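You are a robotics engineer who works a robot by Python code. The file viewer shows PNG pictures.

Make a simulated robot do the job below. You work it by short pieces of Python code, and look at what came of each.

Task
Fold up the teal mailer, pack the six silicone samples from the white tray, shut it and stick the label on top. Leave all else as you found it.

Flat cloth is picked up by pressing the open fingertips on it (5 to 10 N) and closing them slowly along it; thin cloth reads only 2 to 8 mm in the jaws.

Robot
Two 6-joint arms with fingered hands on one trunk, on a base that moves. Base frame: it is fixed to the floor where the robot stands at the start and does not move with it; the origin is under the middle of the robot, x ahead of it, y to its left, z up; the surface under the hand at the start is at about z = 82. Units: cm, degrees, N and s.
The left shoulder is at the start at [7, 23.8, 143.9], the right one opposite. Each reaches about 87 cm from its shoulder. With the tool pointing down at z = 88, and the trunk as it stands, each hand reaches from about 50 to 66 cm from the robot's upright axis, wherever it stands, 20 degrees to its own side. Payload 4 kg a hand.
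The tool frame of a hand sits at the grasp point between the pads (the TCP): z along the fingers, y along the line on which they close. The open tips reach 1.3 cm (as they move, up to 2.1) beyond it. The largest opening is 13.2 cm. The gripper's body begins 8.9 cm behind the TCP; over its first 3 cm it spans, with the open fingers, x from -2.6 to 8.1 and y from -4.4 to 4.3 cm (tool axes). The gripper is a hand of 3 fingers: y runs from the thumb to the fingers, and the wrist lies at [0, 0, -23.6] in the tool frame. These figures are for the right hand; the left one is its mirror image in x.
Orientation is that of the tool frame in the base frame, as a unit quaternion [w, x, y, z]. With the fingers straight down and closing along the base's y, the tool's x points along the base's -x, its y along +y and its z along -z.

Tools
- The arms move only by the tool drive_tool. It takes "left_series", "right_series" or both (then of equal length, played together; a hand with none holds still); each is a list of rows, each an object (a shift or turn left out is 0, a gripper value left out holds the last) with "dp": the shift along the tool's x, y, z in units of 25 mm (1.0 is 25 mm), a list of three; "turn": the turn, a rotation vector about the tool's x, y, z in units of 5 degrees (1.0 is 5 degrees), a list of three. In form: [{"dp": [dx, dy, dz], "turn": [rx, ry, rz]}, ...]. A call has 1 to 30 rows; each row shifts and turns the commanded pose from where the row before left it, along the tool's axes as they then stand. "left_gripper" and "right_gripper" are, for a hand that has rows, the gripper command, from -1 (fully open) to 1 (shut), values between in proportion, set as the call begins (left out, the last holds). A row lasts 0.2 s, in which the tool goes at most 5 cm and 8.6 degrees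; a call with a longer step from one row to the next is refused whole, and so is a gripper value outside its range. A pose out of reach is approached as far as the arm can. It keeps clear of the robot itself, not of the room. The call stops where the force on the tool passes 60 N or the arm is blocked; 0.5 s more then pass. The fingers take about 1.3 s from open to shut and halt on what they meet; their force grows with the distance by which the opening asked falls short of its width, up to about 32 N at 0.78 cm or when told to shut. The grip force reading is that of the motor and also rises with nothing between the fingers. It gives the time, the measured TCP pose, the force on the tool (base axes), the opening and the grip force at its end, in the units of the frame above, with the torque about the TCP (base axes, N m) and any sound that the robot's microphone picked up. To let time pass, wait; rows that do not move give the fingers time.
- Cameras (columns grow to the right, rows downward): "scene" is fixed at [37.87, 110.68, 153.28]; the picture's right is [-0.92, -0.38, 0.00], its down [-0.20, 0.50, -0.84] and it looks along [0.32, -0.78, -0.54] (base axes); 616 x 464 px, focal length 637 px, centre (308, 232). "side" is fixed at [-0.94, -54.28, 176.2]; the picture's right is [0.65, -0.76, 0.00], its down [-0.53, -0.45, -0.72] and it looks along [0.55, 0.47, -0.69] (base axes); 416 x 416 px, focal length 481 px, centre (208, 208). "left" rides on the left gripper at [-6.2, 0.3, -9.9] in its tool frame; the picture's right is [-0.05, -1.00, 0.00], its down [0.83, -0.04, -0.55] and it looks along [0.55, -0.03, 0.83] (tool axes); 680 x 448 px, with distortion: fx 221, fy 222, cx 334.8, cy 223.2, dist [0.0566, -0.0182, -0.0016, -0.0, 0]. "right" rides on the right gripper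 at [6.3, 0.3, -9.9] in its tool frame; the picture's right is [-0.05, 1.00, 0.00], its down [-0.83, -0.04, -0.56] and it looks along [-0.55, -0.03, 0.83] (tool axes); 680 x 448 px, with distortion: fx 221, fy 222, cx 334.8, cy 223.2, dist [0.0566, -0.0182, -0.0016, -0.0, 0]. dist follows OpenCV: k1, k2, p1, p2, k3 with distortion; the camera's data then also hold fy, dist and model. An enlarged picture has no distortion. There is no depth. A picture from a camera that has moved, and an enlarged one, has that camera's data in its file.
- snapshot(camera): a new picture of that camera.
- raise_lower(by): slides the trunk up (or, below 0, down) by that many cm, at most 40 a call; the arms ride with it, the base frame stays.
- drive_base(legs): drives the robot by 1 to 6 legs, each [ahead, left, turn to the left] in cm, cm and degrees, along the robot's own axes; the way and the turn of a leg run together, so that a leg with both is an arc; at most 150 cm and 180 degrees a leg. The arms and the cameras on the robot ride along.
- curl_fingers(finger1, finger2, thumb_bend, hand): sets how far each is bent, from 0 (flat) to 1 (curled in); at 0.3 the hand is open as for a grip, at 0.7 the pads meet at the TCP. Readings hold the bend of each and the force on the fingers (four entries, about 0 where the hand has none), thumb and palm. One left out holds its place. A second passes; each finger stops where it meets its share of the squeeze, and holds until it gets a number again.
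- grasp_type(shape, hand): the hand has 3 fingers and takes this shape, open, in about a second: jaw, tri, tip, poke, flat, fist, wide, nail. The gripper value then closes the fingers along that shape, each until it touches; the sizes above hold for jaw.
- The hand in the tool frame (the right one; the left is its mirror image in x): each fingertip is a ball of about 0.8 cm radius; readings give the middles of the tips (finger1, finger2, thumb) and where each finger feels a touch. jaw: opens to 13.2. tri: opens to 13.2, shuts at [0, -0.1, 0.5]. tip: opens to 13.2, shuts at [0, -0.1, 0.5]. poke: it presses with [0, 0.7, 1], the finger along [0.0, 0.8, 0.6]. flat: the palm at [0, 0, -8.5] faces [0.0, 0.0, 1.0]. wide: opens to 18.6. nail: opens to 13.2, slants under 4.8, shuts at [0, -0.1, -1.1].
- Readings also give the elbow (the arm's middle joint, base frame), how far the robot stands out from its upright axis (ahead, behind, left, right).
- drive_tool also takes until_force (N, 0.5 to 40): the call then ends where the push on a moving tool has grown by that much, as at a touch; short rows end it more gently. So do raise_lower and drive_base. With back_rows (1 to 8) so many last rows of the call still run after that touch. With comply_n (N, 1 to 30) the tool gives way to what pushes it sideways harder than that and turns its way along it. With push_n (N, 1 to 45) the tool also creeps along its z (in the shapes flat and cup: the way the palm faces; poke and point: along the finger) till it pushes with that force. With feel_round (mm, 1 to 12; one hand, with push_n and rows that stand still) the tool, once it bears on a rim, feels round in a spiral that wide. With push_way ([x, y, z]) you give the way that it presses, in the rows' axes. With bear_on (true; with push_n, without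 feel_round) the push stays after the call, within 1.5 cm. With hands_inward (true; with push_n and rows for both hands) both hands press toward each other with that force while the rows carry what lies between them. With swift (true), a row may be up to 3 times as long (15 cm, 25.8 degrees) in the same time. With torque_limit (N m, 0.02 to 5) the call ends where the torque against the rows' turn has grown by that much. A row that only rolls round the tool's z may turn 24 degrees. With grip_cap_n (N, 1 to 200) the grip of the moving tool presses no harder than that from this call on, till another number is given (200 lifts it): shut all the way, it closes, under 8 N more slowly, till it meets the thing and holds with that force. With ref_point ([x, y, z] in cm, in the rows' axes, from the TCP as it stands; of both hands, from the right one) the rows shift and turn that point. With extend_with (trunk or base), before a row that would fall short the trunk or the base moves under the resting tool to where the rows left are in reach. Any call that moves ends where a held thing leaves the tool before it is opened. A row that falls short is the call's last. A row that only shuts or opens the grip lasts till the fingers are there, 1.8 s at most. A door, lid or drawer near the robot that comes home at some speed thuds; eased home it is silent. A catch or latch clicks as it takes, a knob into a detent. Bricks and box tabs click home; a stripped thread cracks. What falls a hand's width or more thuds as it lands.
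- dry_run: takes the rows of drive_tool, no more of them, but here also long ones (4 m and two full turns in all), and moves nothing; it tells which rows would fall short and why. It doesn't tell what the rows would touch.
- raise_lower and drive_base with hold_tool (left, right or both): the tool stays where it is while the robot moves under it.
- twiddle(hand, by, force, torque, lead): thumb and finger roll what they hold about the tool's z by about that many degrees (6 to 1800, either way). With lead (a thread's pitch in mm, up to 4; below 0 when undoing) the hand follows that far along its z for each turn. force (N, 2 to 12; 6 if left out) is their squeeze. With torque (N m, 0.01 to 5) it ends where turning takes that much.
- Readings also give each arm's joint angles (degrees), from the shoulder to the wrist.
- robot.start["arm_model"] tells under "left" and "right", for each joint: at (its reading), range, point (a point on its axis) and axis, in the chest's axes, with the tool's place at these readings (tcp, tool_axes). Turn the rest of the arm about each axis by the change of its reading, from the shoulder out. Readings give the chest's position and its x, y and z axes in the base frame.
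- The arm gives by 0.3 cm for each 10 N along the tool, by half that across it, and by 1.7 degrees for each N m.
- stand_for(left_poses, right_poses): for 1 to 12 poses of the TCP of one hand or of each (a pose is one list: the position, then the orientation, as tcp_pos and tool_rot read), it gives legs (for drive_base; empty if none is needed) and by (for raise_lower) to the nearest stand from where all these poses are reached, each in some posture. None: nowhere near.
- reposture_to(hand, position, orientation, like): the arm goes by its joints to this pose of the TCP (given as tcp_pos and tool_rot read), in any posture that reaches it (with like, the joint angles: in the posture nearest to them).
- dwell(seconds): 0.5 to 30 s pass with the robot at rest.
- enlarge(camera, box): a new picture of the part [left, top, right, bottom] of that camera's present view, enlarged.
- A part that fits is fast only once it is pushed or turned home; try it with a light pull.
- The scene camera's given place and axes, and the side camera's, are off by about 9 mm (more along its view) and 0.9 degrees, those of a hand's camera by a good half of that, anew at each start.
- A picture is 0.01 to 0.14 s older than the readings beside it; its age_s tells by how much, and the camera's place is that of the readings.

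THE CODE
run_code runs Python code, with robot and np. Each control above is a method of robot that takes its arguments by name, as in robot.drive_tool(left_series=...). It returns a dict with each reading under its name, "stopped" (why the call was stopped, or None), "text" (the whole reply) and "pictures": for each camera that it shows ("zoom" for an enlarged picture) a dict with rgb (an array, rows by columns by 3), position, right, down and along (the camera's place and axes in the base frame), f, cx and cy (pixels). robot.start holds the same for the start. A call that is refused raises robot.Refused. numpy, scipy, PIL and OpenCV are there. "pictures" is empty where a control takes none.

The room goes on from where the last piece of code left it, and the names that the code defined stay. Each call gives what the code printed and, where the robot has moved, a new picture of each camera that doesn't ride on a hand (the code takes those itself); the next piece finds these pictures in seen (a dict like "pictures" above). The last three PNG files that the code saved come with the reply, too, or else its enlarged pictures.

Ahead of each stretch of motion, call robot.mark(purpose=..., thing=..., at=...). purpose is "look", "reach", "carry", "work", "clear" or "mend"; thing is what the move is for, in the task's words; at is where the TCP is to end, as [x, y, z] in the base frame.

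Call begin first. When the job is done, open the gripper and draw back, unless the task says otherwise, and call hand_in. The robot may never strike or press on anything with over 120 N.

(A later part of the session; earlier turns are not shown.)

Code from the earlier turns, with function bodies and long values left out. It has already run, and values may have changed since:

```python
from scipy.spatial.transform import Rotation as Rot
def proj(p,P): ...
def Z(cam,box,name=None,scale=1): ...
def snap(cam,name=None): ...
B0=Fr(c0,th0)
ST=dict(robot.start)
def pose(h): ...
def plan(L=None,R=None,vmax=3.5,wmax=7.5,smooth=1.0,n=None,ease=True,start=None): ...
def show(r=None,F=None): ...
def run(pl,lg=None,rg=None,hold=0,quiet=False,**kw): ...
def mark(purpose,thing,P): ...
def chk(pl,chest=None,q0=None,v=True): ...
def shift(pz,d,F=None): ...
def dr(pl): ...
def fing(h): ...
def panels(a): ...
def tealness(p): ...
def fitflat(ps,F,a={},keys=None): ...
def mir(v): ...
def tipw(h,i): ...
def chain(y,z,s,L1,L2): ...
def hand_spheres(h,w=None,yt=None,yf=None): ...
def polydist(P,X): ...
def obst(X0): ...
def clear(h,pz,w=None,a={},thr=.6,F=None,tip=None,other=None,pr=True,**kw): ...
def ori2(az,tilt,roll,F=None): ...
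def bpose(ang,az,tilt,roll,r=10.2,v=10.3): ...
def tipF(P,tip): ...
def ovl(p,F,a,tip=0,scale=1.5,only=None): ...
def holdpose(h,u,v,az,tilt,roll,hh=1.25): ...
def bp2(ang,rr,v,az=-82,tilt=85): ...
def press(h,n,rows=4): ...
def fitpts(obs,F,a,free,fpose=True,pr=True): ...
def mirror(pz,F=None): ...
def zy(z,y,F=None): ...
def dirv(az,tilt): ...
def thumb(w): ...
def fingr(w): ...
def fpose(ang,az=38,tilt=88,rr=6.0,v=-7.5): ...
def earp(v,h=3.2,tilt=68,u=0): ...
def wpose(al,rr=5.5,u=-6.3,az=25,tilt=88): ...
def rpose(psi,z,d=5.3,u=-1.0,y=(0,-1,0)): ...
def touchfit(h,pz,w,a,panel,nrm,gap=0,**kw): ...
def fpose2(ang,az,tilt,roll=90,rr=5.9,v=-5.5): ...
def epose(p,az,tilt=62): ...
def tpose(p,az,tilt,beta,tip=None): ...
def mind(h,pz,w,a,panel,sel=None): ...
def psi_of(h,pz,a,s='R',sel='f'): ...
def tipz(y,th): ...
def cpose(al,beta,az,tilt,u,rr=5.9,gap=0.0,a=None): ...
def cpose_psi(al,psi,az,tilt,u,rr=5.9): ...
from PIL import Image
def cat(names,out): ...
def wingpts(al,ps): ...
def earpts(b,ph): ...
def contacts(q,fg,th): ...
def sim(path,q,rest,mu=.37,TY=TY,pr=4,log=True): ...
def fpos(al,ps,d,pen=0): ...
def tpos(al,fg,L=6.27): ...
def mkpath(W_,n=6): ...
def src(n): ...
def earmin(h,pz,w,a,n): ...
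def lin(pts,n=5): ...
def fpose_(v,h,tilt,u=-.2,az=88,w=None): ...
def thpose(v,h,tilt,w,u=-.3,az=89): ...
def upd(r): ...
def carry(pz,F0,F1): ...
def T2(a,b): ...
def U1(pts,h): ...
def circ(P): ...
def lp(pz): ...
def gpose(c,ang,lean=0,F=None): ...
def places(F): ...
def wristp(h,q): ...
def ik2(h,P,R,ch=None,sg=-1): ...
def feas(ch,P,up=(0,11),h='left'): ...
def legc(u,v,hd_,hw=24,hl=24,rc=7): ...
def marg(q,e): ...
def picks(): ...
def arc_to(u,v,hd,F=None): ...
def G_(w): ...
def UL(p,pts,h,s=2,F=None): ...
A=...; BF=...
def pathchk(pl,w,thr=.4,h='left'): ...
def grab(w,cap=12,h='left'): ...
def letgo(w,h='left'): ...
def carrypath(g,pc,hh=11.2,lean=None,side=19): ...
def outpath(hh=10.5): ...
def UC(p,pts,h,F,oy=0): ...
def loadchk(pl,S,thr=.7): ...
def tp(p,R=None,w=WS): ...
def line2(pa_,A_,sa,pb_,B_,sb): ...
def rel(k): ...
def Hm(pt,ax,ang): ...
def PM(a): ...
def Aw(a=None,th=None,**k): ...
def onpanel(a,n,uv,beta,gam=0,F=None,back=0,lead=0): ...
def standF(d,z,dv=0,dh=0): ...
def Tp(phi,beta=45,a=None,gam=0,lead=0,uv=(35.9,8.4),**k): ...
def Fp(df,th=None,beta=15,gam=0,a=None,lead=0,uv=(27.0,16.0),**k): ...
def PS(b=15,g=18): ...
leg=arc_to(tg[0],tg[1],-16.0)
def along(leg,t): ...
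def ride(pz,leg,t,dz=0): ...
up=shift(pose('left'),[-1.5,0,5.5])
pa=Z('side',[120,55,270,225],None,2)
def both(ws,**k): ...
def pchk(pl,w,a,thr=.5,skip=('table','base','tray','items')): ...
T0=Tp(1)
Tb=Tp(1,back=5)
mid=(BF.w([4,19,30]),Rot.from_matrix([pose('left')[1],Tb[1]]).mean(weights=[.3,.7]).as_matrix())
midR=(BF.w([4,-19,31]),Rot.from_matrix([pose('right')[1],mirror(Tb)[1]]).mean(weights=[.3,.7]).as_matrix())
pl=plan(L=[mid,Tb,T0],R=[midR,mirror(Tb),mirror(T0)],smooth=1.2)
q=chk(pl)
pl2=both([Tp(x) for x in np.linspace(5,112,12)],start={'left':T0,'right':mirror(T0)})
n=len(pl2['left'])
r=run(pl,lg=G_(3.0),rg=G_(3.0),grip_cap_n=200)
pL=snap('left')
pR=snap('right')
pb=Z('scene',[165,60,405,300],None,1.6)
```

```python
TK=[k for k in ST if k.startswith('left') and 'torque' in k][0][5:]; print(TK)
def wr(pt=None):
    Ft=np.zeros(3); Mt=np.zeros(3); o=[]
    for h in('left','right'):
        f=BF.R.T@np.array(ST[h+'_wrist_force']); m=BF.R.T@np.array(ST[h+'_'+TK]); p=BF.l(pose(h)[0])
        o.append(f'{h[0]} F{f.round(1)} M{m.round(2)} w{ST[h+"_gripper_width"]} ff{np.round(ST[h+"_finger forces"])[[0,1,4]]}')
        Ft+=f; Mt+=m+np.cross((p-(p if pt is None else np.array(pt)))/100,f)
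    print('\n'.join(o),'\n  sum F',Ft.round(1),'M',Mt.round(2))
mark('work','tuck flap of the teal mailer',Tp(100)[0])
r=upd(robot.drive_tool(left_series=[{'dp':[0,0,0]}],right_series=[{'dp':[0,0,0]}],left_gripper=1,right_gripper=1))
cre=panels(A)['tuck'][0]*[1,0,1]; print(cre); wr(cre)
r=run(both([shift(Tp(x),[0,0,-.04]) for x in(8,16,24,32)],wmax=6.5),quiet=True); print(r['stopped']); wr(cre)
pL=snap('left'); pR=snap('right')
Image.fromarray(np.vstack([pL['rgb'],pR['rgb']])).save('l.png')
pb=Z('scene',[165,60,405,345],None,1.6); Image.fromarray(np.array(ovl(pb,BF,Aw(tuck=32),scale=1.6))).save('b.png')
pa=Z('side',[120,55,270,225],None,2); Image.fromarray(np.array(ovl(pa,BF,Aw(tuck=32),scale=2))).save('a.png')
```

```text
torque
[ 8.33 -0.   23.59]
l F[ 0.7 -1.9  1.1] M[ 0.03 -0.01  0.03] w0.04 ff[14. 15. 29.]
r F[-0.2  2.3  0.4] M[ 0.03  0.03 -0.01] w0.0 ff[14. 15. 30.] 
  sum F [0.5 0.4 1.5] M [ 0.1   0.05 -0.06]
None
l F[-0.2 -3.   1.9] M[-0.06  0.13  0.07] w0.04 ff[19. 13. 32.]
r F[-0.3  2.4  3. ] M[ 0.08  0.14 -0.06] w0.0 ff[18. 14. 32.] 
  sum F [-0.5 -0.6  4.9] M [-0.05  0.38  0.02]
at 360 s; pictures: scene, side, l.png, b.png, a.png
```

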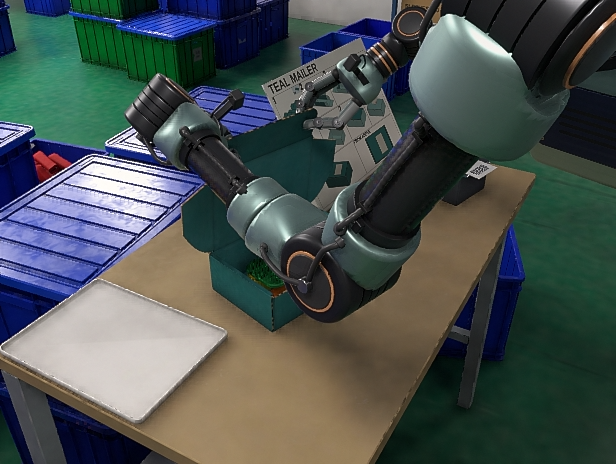

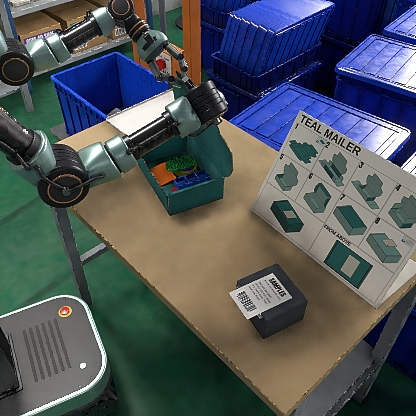

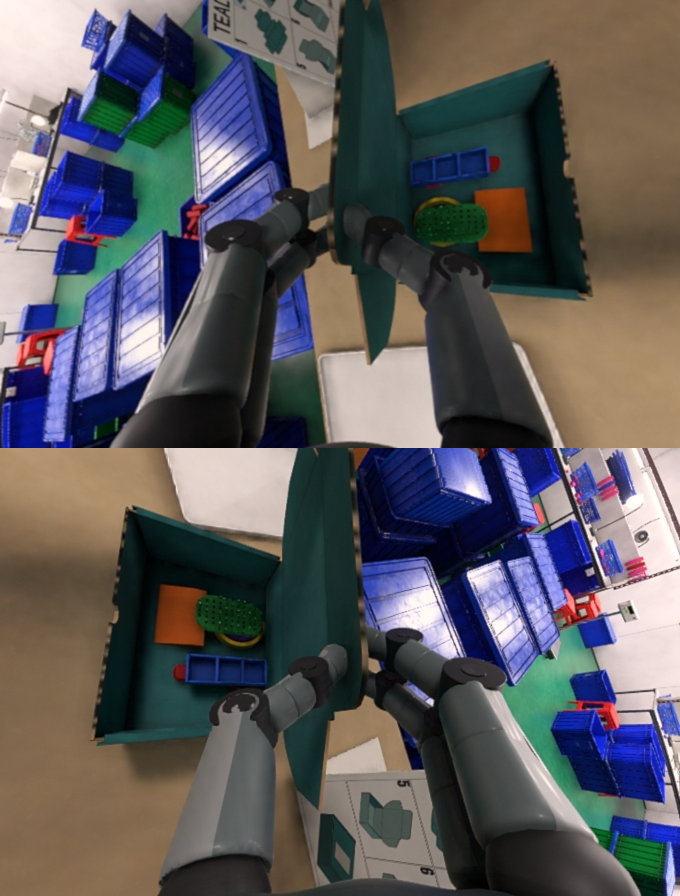

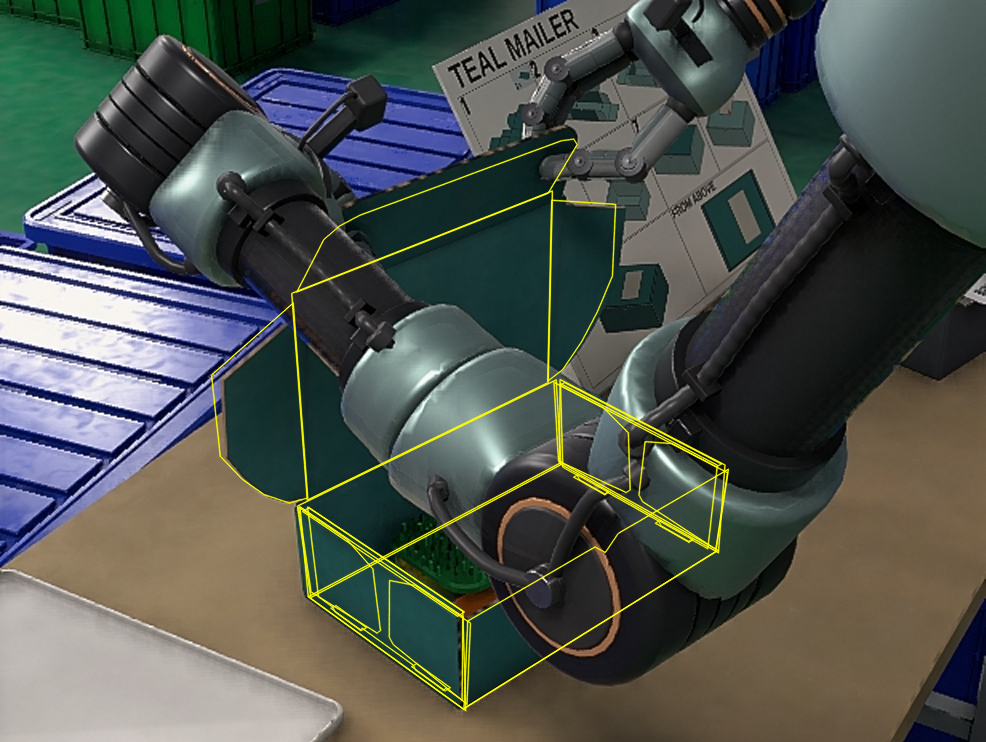

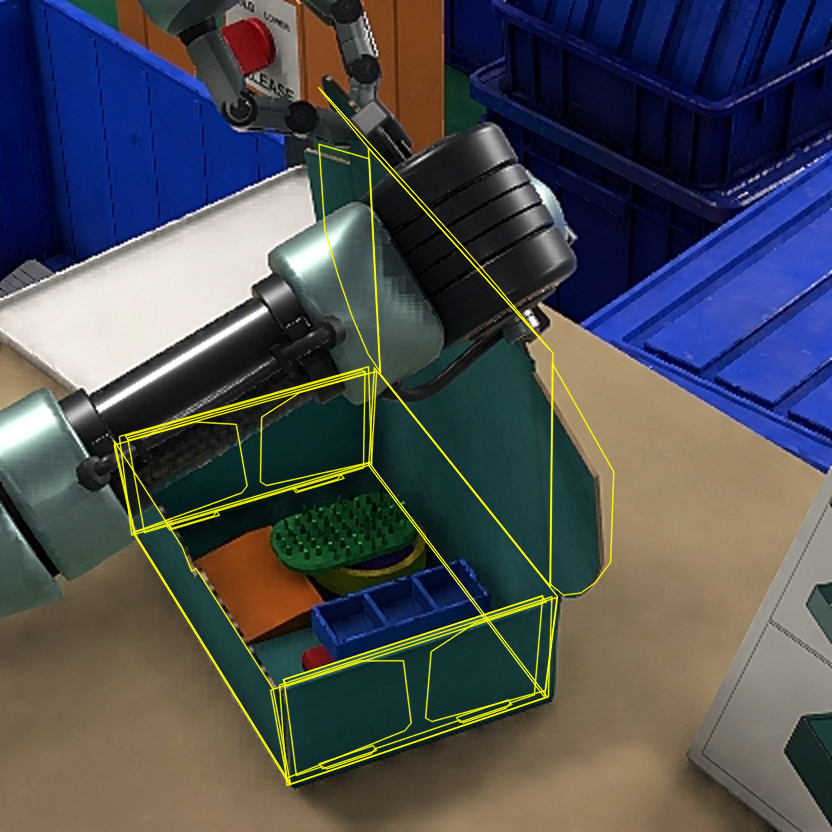

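```python
r=run(both([shift(Tp(x),[0,0,-.02]) for x in np.linspace(40,98,8)],wmax=7.0),quiet=True); print(r['stopped']); wr(cre)
pL=snap('left'); pR=snap('right')
Image.fromarray(np.vstack([pL['rgb'],pR['rgb']])).save('l.png')
pb=Z('scene',[165,60,405,345],None,1.6); Image.fromarray(np.array(ovl(pb,BF,Aw(tuck=98),scale=1.6))).save('b.png')
pa=Z('side',[120,55,270,225],None,2); Image.fromarray(np.array(ovl(pa,BF,Aw(tuck=98),scale=2))).save('a.png')
```

```text
None
l F[-0.4 -4.2  4.6] M[-0.06 -0.1   0.03] w0.05 ff[16. 17. 28.]
r F[-0.3  2.7  3.8] M[ 0.01 -0.04  0.  ] w0.0 ff[15. 17. 29.] 
  sum F [-0.7 -1.5  8.4] M [-0.01  0.24  0.11]
at 363 s; pictures: scene, side, l.png, b.png, a.png
```

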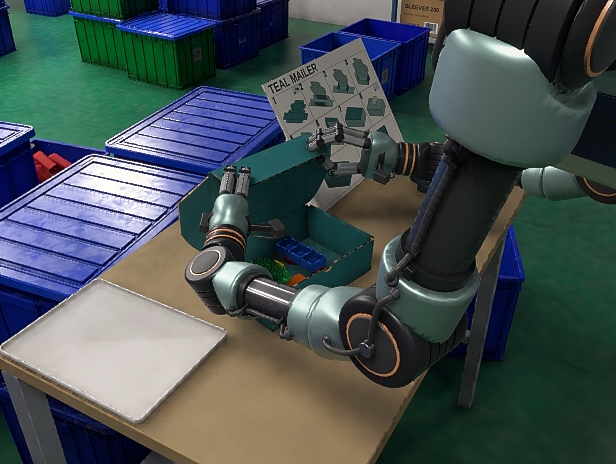

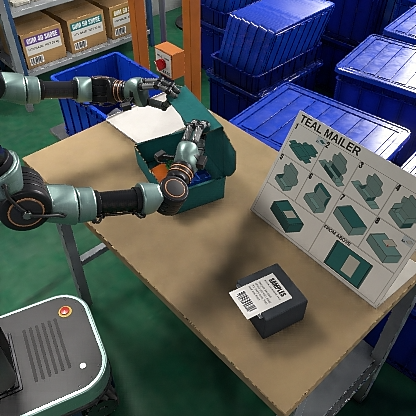

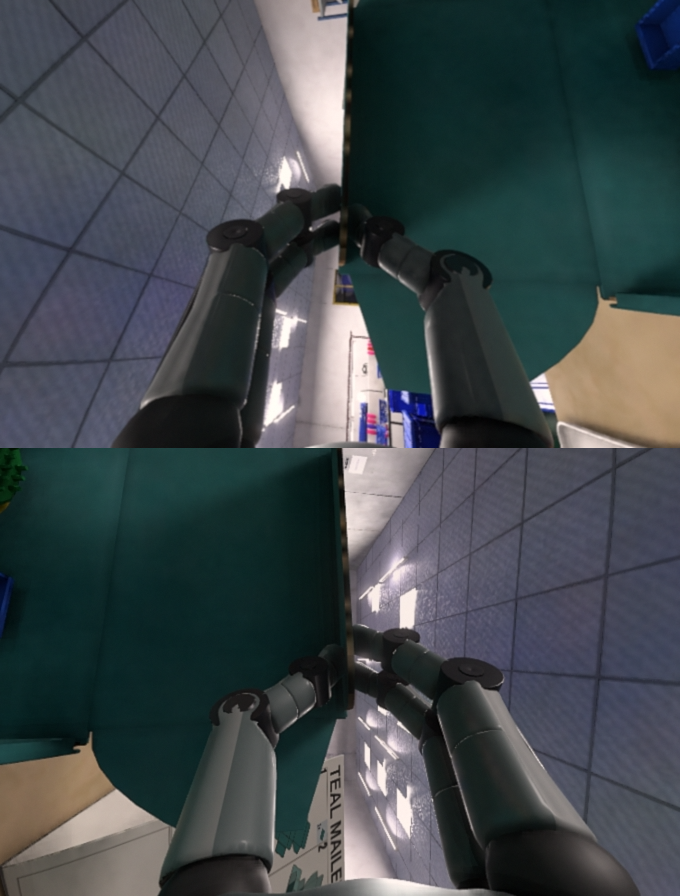

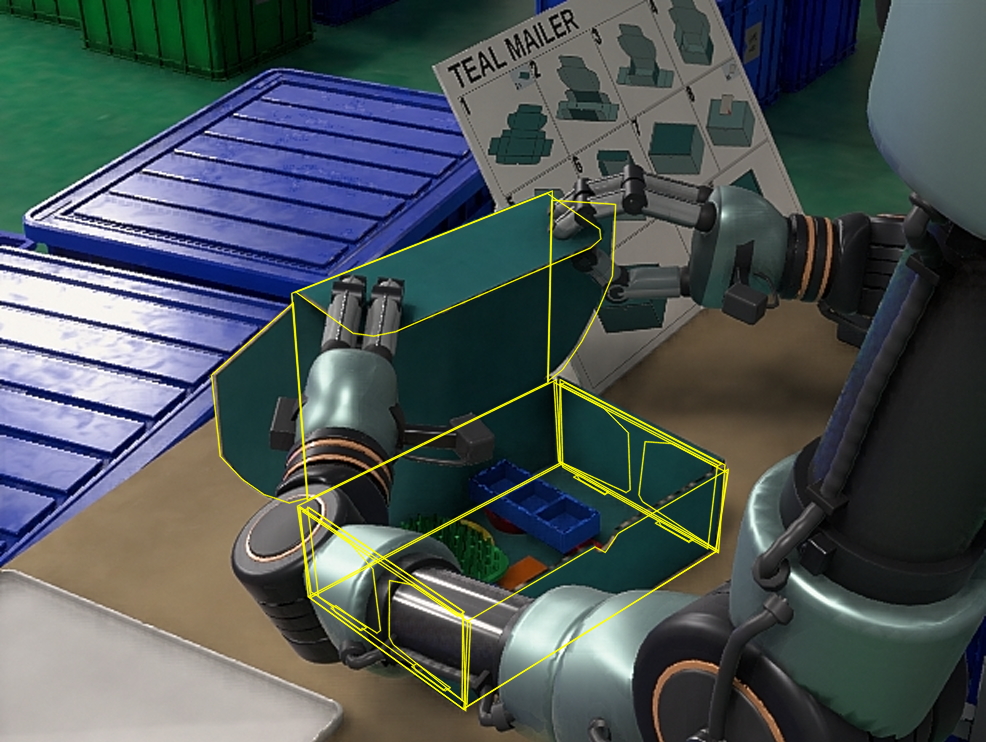

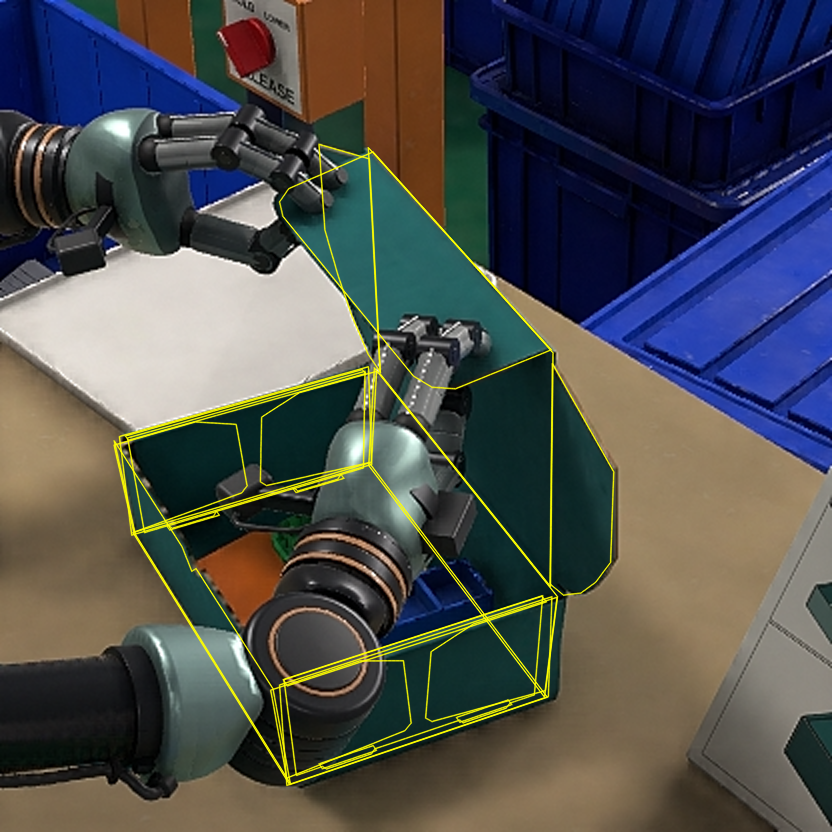

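```python
r=run(both([shift(Tp(x),[0.1,0,.02]) for x in np.linspace(92,42,7)],wmax=7.5),quiet=True); print(r['stopped']); wr(cre)
pL=snap('left'); pR=snap('right')
Image.fromarray(np.vstack([pL['rgb'],pR['rgb']])).save('l.png')
pb=Z('scene',[165,60,405,345],None,1.6); Image.fromarray(np.array(ovl(pb,BF,Aw(tuck=42),scale=1.6))).save('b.png')
pa=Z('side',[120,55,270,225],None,2); Image.fromarray(np.array(ovl(pa,BF,Aw(tuck=42),scale=2))).save('a.png')
```

```text
None
l F[ 0.6 -4.1  2.2] M[-0.02 -0.07  0.03] w0.05 ff[16. 16. 30.]
r F[0.4 3.4 1.4] M[-0.03 -0.01  0.01] w0.0 ff[14. 16. 29.] 
  sum F [ 0.9 -0.7  3.6] M [0.04 0.04 0.03]
at 365 s; pictures: scene, side, l.png, b.png, a.png
```

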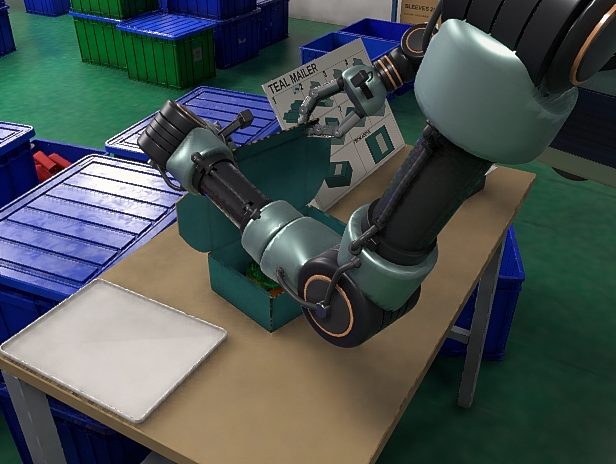

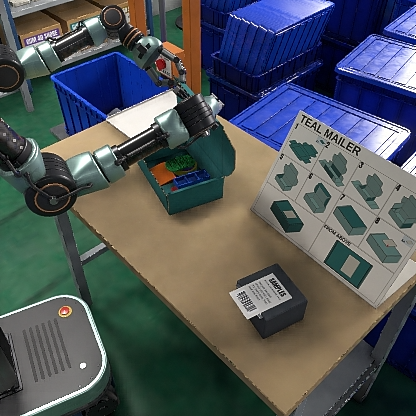

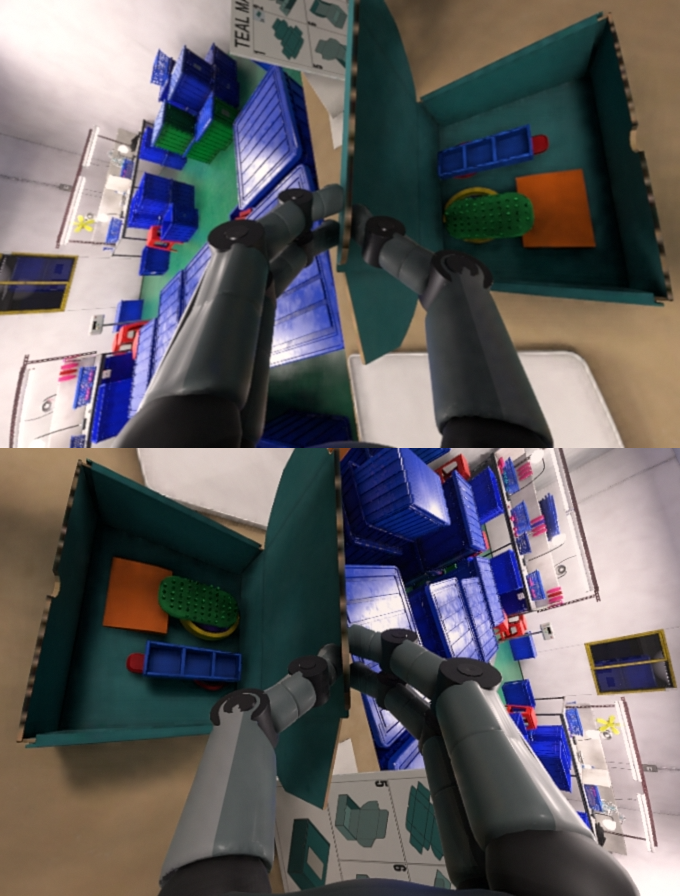

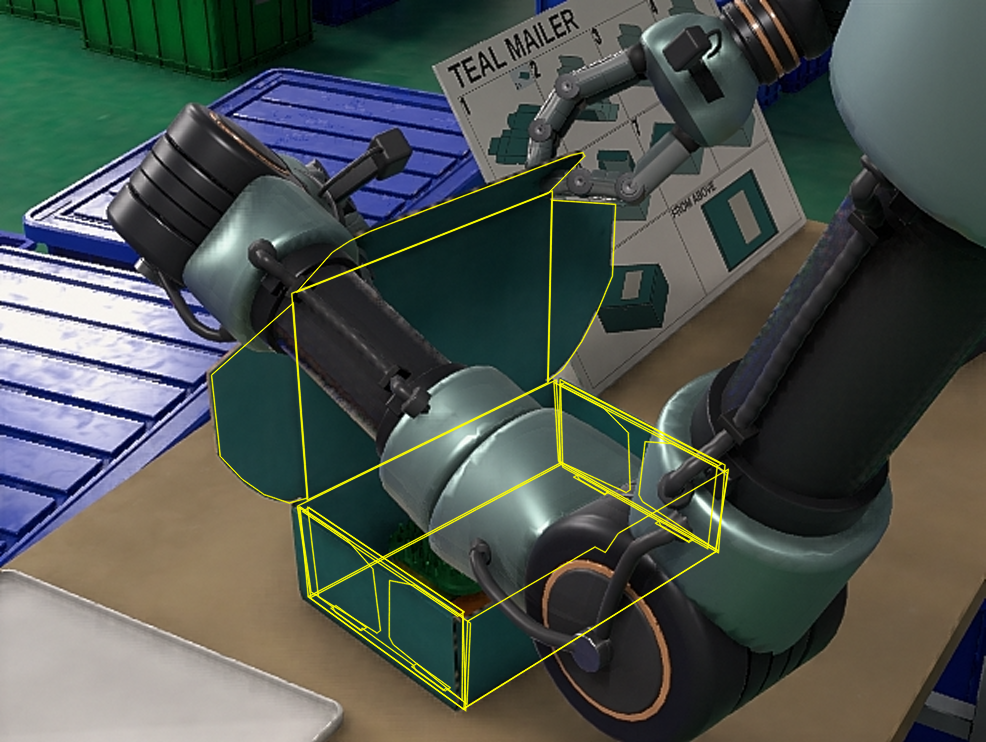

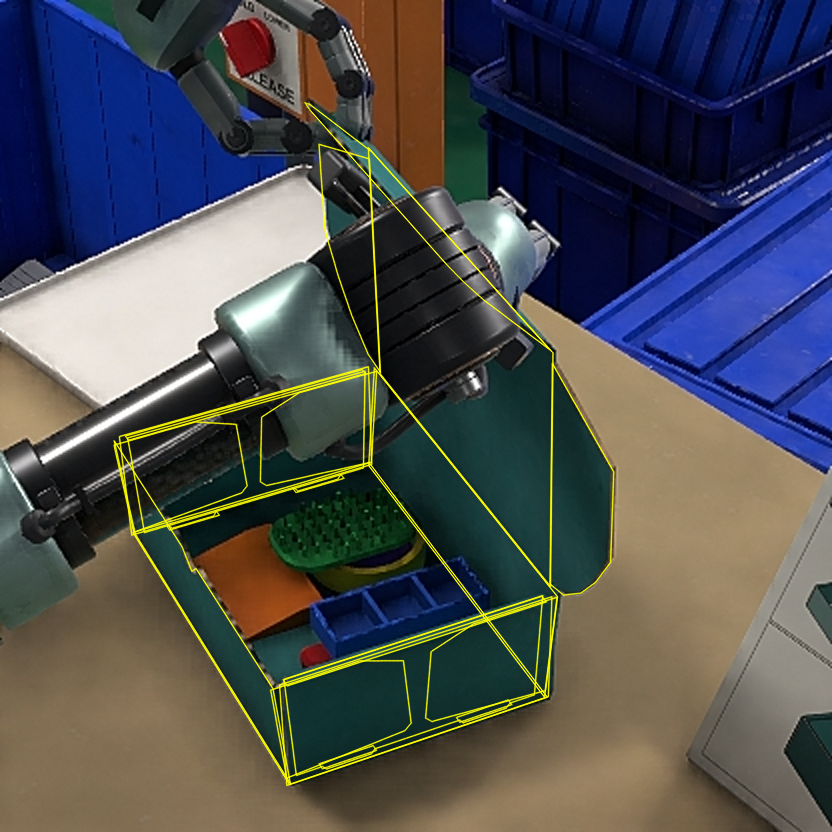

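```python
A['tuck']=39
for b in (10,18):
    print('beta',b)
    Fb=Fp(1,beta=b,back=4.0)
    ws=[Tp(41,back=4.2),(BF.w([5.5,16,28]),Rot.from_matrix([Tp(41)[1],Fb[1]]).mean().as_matrix()),Fb]
    pl=both(ws,smooth=1.0); q=chk(pl); pchk(pl,3.0,A)
    dfs=np.linspace(0,90,13)
    seq=[Fp(d,beta=b,gam=20*np.clip((d-25)/65,0,1)) for d in dfs]; ths=np.linspace(86,40,9); seq+=[Fp(90,t,beta=b,gam=20) for t in ths]
    AA=[Aw(df=d) for d in dfs]+[Aw(df=90,th=t) for t in ths]
    pl2={'left':seq,'right':[mirror(s) for s in seq]}; chk(pl2,q0=q); pchk(pl2,0,lambda i:AA[i],thr=.9,skip=('dfL','dfR','table'))
```

```text
beta 10
left rows 10 bad [] rollmargin 14.5 maxstep 11 end [ 49.  -3.  53.   8. -99.   5.] min [  17.   -3.   53.    8. -101.  -17.] max [ 49.   8.  95.  53. -73.   5.]
right rows 10 bad [] rollmargin 14.1 maxstep 11 end [ 49.  -3.  51.   8. -99.   4.] min [  17.   -3.   51.    8. -100.  -17.] max [ 49.   7.  95.  53. -74.   4.]
left rows 22 bad [] rollmargin 1.3 maxstep 13 end [-11.  -7.  93.  38. -29.  49.] min [-11.  -8.  45.   5. -98.   3.] max [ 49.  -3. 100.  38. -29.  93.]
right rows 22 bad [] rollmargin 1.3 maxstep 13 end [-11.  -7.  92.  38. -29.  48.] min [-11.  -8.  43.   5. -97.   3.] max [ 50.  -4.  99.  38. -29.  92.]
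beta 18
left rows 9 bad [] rollmargin 14.8 maxstep 12 end [ 48.   1.  52.  19. -98.   3.] min [ 17.   1.  52.  19. -99. -17.] max [ 48.   8.  95.  53. -73.   3.]
right rows 9 bad [] rollmargin 14.2 maxstep 12 end [ 49.   1.  50.  19. -98.   3.] min [ 17.   1.  50.  19. -99. -17.] max [ 49.   8.  95.  53. -74.   3.]
left rows 22 bad [] rollmargin 1.3 maxstep 24 end [-12.  -7.  88.  62. -21.  23.] min [-12.  -8.  44.  13. -94.   1.] max [ 49.  -0. 100.  62. -21.  90.]
right rows 22 bad [] rollmargin 1.3 maxstep 23 end [-12.  -7.  88.  62. -22.  22.] min [-12.  -8.  42.  13. -94.   0.] max [ 50.  -1. 100.  62. -22.  89.]
at 365 s; pictures: none, as the robot has not moved
```

```python
b=10; Fb=Fp(1,beta=b,back=4.0)
mark('reach','dust flaps of the teal mailer',Fp(1,beta=b)[0])
r=upd(robot.drive_tool(left_series=[{'dp':[0,0,0]}],right_series=[{'dp':[0,0,0]}],left_gripper=G_(3),right_gripper=G_(3))); wr()
ws=[Tp(41,back=4.2),(BF.w([5.8,16,28]),Rot.from_matrix([Tp(41)[1],Fb[1]]).mean().as_matrix()),shift(Fb,[.5,0,0])]
r=run(both(ws,smooth=1.0))
pL=snap('left'); pR=snap('right')
Image.fromarray(np.vstack([pL['rgb'],pR['rgb']])).save('l.png')
pb=Z('scene',[165,85,405,345],None,2); Image.fromarray(np.array(ovl(pb,BF,A,scale=2))).save('b.png')
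pa=Z('side',[120,55,270,225],None,2); Image.fromarray(np.array(ovl(pa,BF,A,scale=2))).save('a.png')
```

```text
l F[0.  0.8 0.1] M[-0.01  0.04 -0.01] w3.05 ff[0. 0. 0.]
r F[-1.2 -0.6  0. ] M[ 0.02 -0.02  0.  ] w2.91 ff[0. 0. 0.] 
  sum F [-1.2  0.2  0.1] M [ 0.01  0.02 -0.01]
stopped: None | ['time: 371.0', "left joints allow a turn about the tool's z of: [170.0, -160.0]", "right joints allow a turn about the tool's z of: [160.0, -170.0]"]
left tcp [ 8.73 16.91 22.98] z [ 0.02 -0.18 -0.98] y [1.   0.02 0.02] F [-0.41 -0.07  0.4 ] w 3.05 gf 0.1 ff [0.0, 0.1, 0.0, 0.0, 0.1, 0.1]
    tips [[10.97, 15.73, 22.72], [10.97, 18.04, 22.33], [6.35, 16.84, 22.52]] q [49.0, -3.0, 52.0, 8.0, -99.0, 5.0]
right tcp [  8.74 -16.83  23.  ] z [ 0.02  0.17 -0.98] y [ 1.   -0.01  0.02] F [ 0.17 -0.14 -0.3 ] w 2.93 gf 0.0 ff [0.0, 0.0, 0.1, 0.1, 0.0, 0.1]
    tips [[11.04, -15.61, 22.67], [11.07, -17.96, 22.24], [6.37, -16.74, 22.64]] q [50.0, -3.0, 51.0, 8.0, -99.0, 4.0]
at 371 s; pictures: scene, side, l.png, b.png, a.png
```

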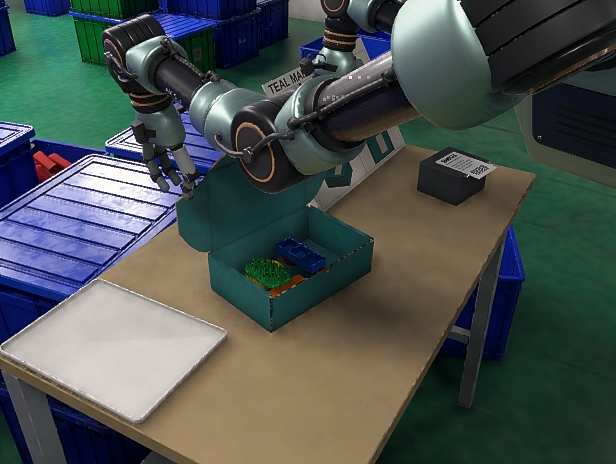

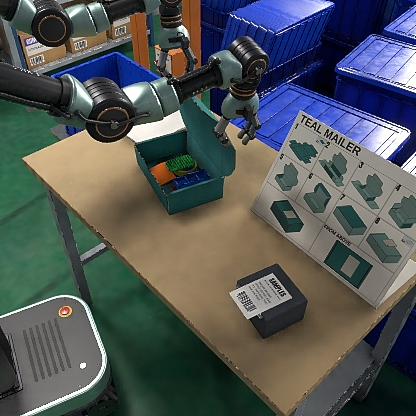

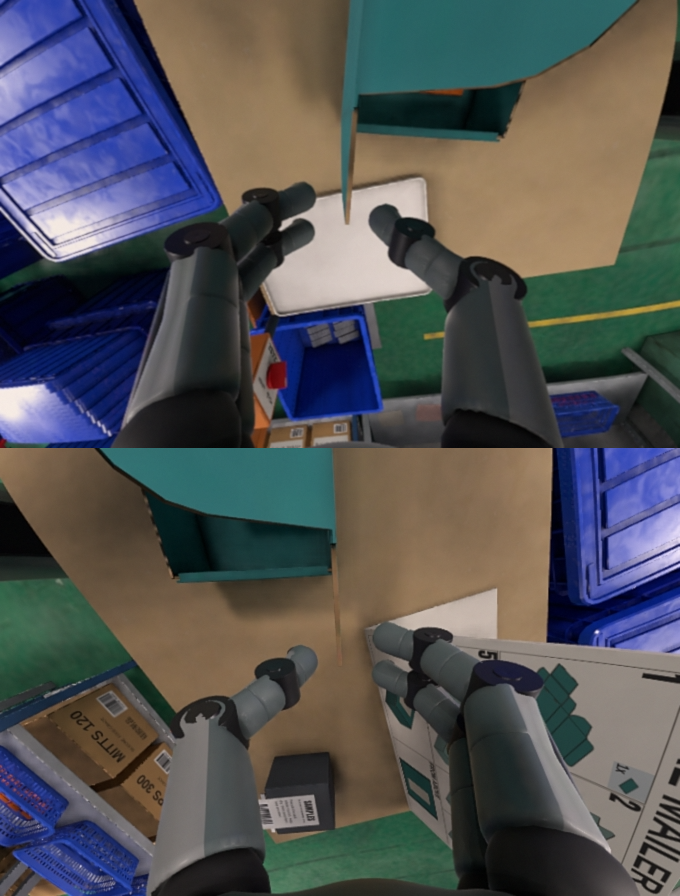

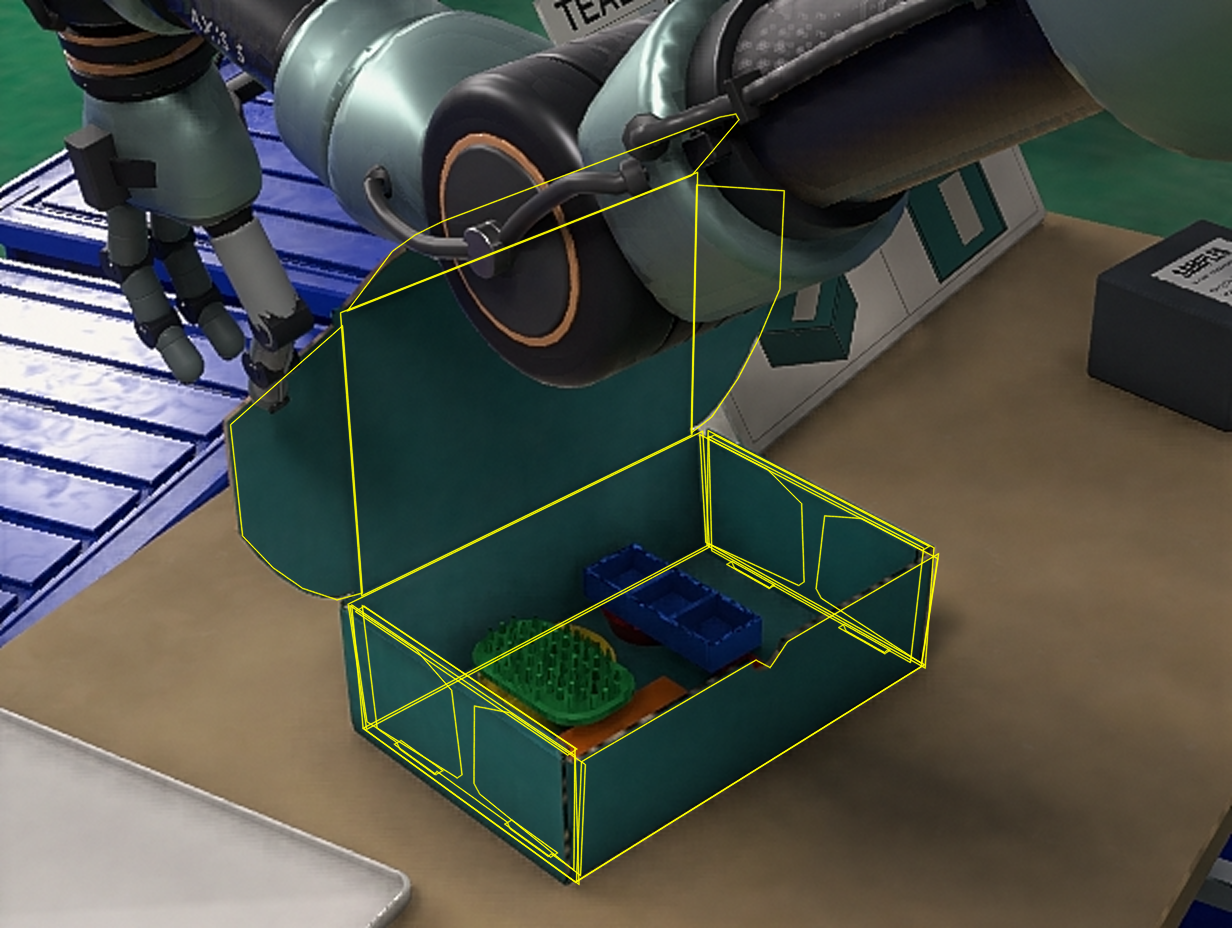

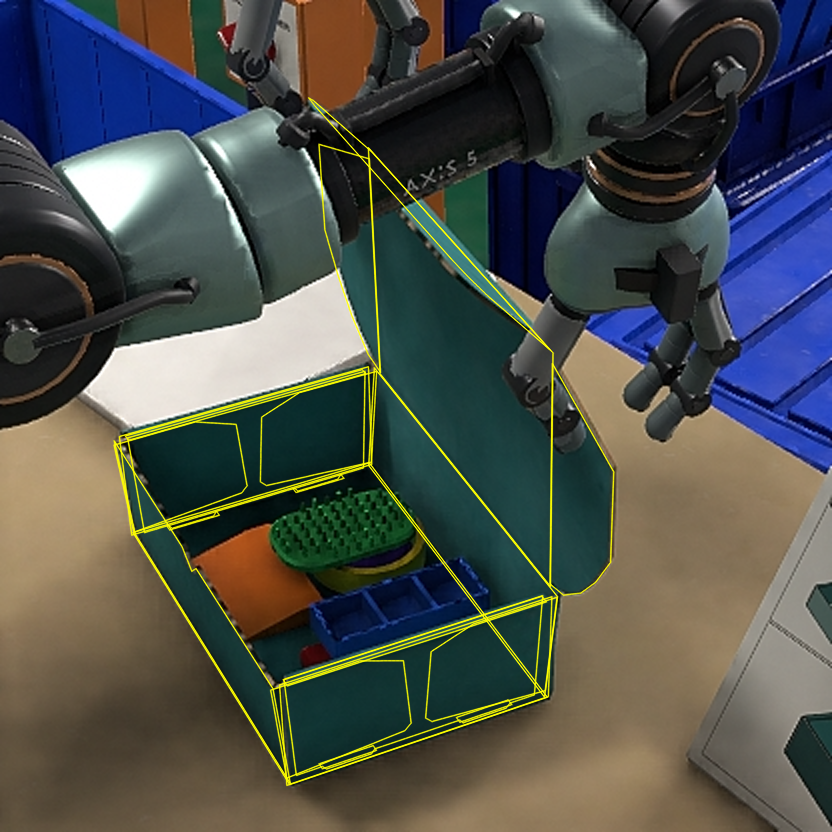

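```python
pb=Z('scene',[165,170,385,340],'b.png',2); pa=Z('side',[125,105,245,225],'a.png',2.4)
P=panels(A)
def ud(q,s): 
    return np.array(q)*s+(s-1)/2
for n,i in[('dfL',5),('dfL',4),('wL',0),('wL',1),('wL',2),('wL',3),('wR',0),('wR',1),('f',1),('f',5),('dfR',5),('dfR',4),('wR',3),('wR',2)]:
    print(n,i,ud(proj(pb,BF.w(P[n][i])),2).round(),ud(proj(pa,BF.w(P[n][i])),2.4).round())
```

```text
dfL 5 [ 80. 185.] [ 417. -171.]
dfL 4 [ 99. 355.] [427. -26.]
wL 0 [613. 888.] [ 98. 493.]
wL 1 [607. 691.] [ 77. 325.]
wL 2 [266. 460.] [501. 207.]
wL 3 [283. 649.] [506. 373.]
wR 0 [1143.  557.] [362. 918.]
wR 1 [1156.  373.] [349. 748.]
f 1 [1163.  382.] [338. 754.]
f 5 [617. 700.] [ 68. 333.]
dfR 5 [ 927. -173.] [918. 385.]
dfR 4 [920. -23.] [912. 539.]
wR 3 [809. 369.] [806. 767.]
wR 2 [811. 194.] [813. 598.]
at 371 s; pictures: b.png, a.png
```

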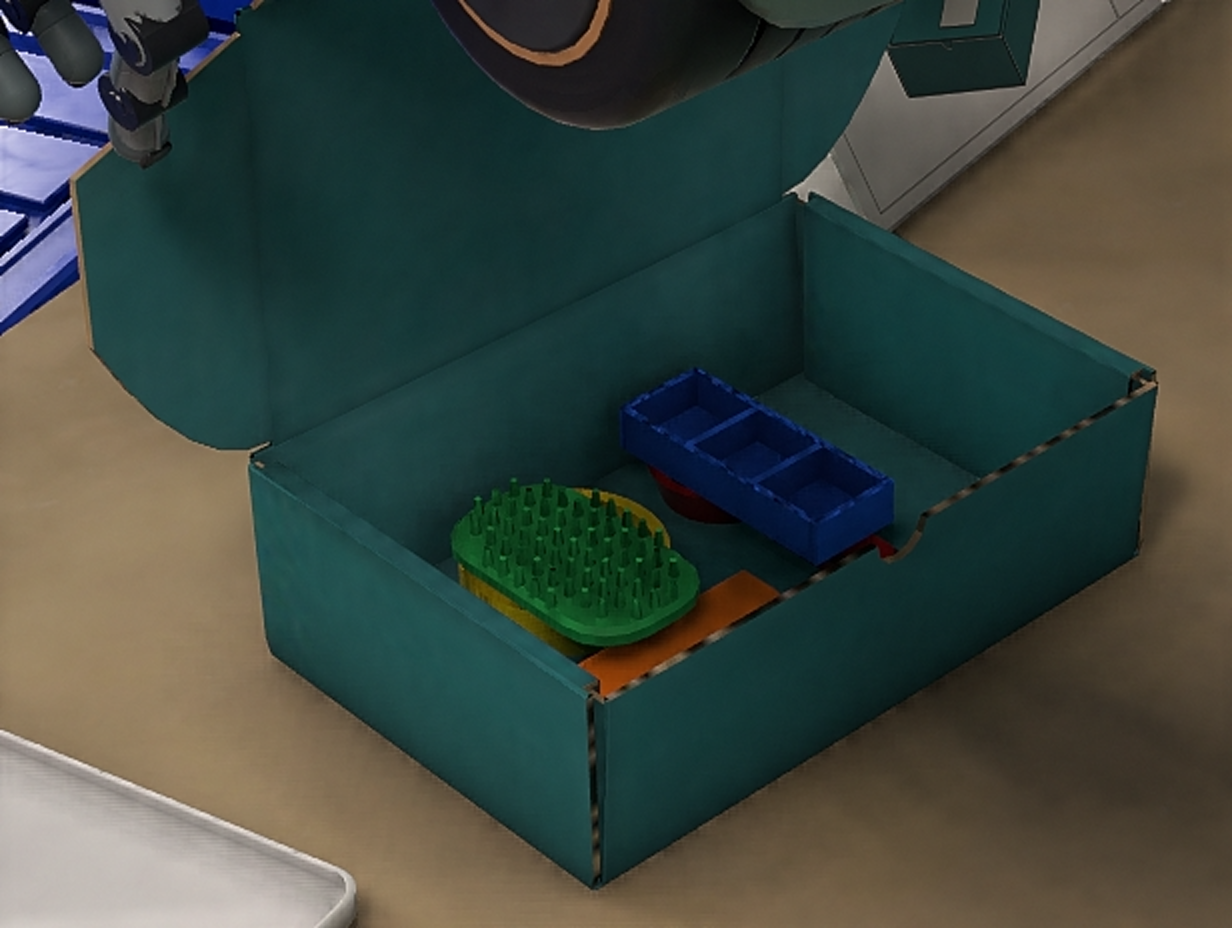

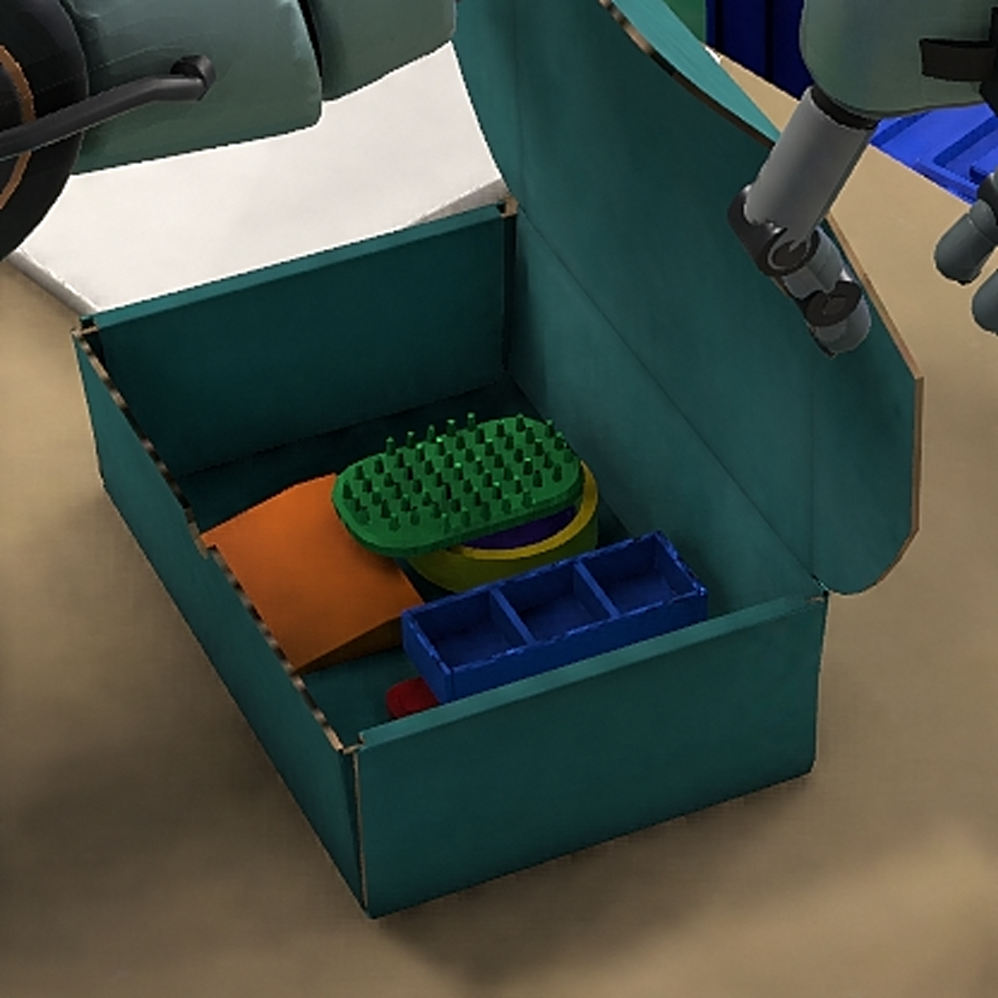

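```python
obs=[(pb,2,'dfL',5,73,181),(pb,2,'dfL',4,91,350),(pb,2,'wL',0,594,886),(pb,2,'wL',1,588,695),(pb,2,'wL',2,251,463),(pb,2,'wL',3,271,650),(pb,2,'wR',0,1138,553),(pb,2,'wR',1,1153,371),(pb,2,'f',1,1156,383),(pb,2,'f',5,604,701),(pb,2,'wR',2,810,193),
(pa,2.4,'dfR',5,920,378),(pa,2.4,'dfR',4,915,532),(pa,2.4,'wR',0,373,915),(pa,2.4,'wR',1,360,747),(pa,2.4,'wR',2,824,596),(pa,2.4,'wR',3,812,767),(pa,2.4,'f',1,345,753),(pa,2.4,'f',5,74,333),(pa,2.4,'wL',1,80,319),(pa,2.4,'wL',2,503,202)]
G,aa=fitpts(obs,BF,A,['f','b','lid','dfL','dfR']); print(BF.l(G.c))
# hand-camera check of flap corners and tuck
for p,nm,px in((pL,'dfL',(347,224)),(pR,'dfR',(340,667-448))):
    P=panels(aa); print(nm,proj(p,G.w(P[nm][5])).round(),px, 'lidcorner',proj(p,G.w(P['lid'][2 if nm=='dfL' else 1])).round())
```

```text
centre [10.11  3.98] dth -16.0 {'f': 85.1, 'b': 97.0, 'lid': -5.6, 'dfL': -10.6, 'dfR': -13.3} res [-0. -0. -0.  1. 10. -1. 10. -7.  6. -5.  4. -4. -4.  2. -5.  0. -0. -2.  5. -3. -7. -1. -0.  0.  0. -1. -5. -2. -4. -4. -6. -3. -0. -4. -1. -4. -1.
 -4.  3.  2.  3.  1.]
[0.28 0.12 0.  ]
dfL [349. 228.] (347, 224) lidcorner [399. 116.]
dfR [341. 215.] (340, 219) lidcorner [297.  97.]
at 371 s; pictures: none, as the robot has not moved
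```

```python
obs2=obs+[(pL,1,'dfL',5,347,224),(pR,1,'dfR',5,340,219),(pL,1,'lid',2,354,108),(pR,1,'lid',1,333,544-448)]
G,aa=fitpts(obs2,BF,A,['f','b','lid','dfL','dfR']); print(BF.l(G.c))
P=panels(aa)
for t in(39,42,45,48):
    P=panels(Aw(aa,tuck=t)); print(t,[proj(pL,G.w(P['tuck'][i])).round().tolist() for i in(6,5)],[proj(pR,G.w(P['tuck'][i])).round().tolist() for i in(1,2)])
```

```text
centre [10.13  3.95] dth -16.24 {'f': 84.9, 'b': 85.5, 'lid': 5.5, 'dfL': 4.0, 'dfR': 0.9} res [-1.  0. -0.  1.  8. -2.  8. -8.  6. -6.  4. -5. -3.  3. -5.  1.  0. -1.  3. -3. -5. -1.  1.  5. -0.  4. -6. -2. -5. -4. -6. -2. -0. -3. -3. -3.  1.
 -5.  5.  2.  6.  1.  1.  5.  1. -1.  3.  3.  4. -0.]
[0.3  0.11 0.  ]
39 [[535.0, 79.0], [619.0, 19.0]] [[183.0, 53.0], [110.0, -13.0]]
42 [[537.0, 81.0], [619.0, 25.0]] [[179.0, 56.0], [108.0, -6.0]]
45 [[539.0, 83.0], [618.0, 31.0]] [[176.0, 59.0], [107.0, 1.0]]
48 [[540.0, 85.0], [615.0, 36.0]] [[174.0, 61.0], [107.0, 7.0]]
at 371 s; pictures: none, as the robot has not moved
```

```python
BF=G; A.update(f=85,b=85.4,lid=5.6,tuck=41)
F0=Fp(2,beta=10)
r=run(both([F0],vmax=2.2),quiet=True); wr()
assert max(ST['left_finger forces']+ST['right_finger forces'])<1.5
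r=upd(robot.drive_tool(left_series=[{'dp':[0,0,0]}],right_series=[{'dp':[0,0,0]}],left_gripper=1,right_gripper=1)); hinge=panels(A)['lid'][0]*[1,0,1]; wr(hinge)
def FP(d,th=None,g=20): return Fp(d,th,beta=10,gam=g*np.clip((d-25)/63,0,1))
mark('work','dust flaps of the teal mailer',FP(88)[0])
r=run(both([shift(FP(d),[.25*np.sin(np.pi*d/88),0,-.03]) for d in np.linspace(8,88,11)],wmax=7),quiet=True); print(r['stopped']); wr(hinge)
pL=snap('left'); pR=snap('right')
Image.fromarray(np.vstack([pL['rgb'],pR['rgb']])).save('l.png')
pb=Z('scene',[165,85,405,345],None,2); Image.fromarray(np.array(ovl(pb,BF,Aw(df=88),scale=2))).save('b.png')
pa=Z('side',[120,55,270,225],None,2); Image.fromarray(np.array(ovl(pa,BF,Aw(df=88),scale=2))).save('a.png')
show(r)
```

```text
l F[ 0.4 -0.9  0.1] M[0.01 0.   0.01] w3.05 ff[0. 0. 0.]
r F[-0.2  0.1  0.2] M[ 0.01 -0.01 -0.01] w2.93 ff[0. 0. 0.] 
  sum F [ 0.2 -0.8  0.3] M [ 0.02 -0.    0.  ]
l F[-0.1 -0.4 -0.2] M[ 0.04 -0.02 -0.01] w0.02 ff[13. 16. 29.]
r F[ 0.4  0.4 -0.4] M[-0.02 -0.06 -0.01] w0.01 ff[14. 15. 30.] 
  sum F [ 0.3  0.  -0.6] M [ 0.05 -0.04  0.05]
None
l F[-0.3  1.3 -0.1] M[0.23 0.01 0.  ] w0.03 ff[13. 21. 32.]
r F[-0.3 -1.4 -1.5] M[-0.25  0.05  0.02] w0.01 ff[15. 19. 32.] 
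  sum F [-0.6 -0.1 -1.6] M [ 0.16 -0.08  0.04]
stopped: None | ['time: 377.7', "left joints allow a turn about the tool's z of: [260.0, -80.0]", "right joints allow a turn about the tool's z of: [80.0, -260.0]"]
left tcp [ 3.62 11.74 19.41] z [ 0.17 -0.34 -0.93] y [ 0.1   0.94 -0.33] F [-0.33  1.27 -0.1 ] w 0.03 gf 32.4 ff [13.4, 20.8, 0.1, 0.0, 32.3, 0.1]
    tips [[5.0, 12.08, 18.98], [2.63, 12.09, 18.66], [3.62, 10.75, 19.34]] q [29.0, -5.0, 76.0, 15.0, -94.0, 91.0]
right tcp [  3.55 -11.86  19.4 ] z [ 0.17  0.34 -0.92] y [ 0.1  -0.94 -0.33] F [-0.26 -1.42 -1.5 ] w 0.01 gf 32.1 ff [15.2, 19.3, 0.0, 0.0, 32.5, 0.0]
    tips [[4.9, -12.22, 19.11], [2.5, -12.32, 18.61], [3.58, -11.01, 19.29]] q [29.0, -5.0, 76.0, 15.0, -94.0, 90.0]
at 378 s; pictures: scene, side, l.png, b.png, a.png
```

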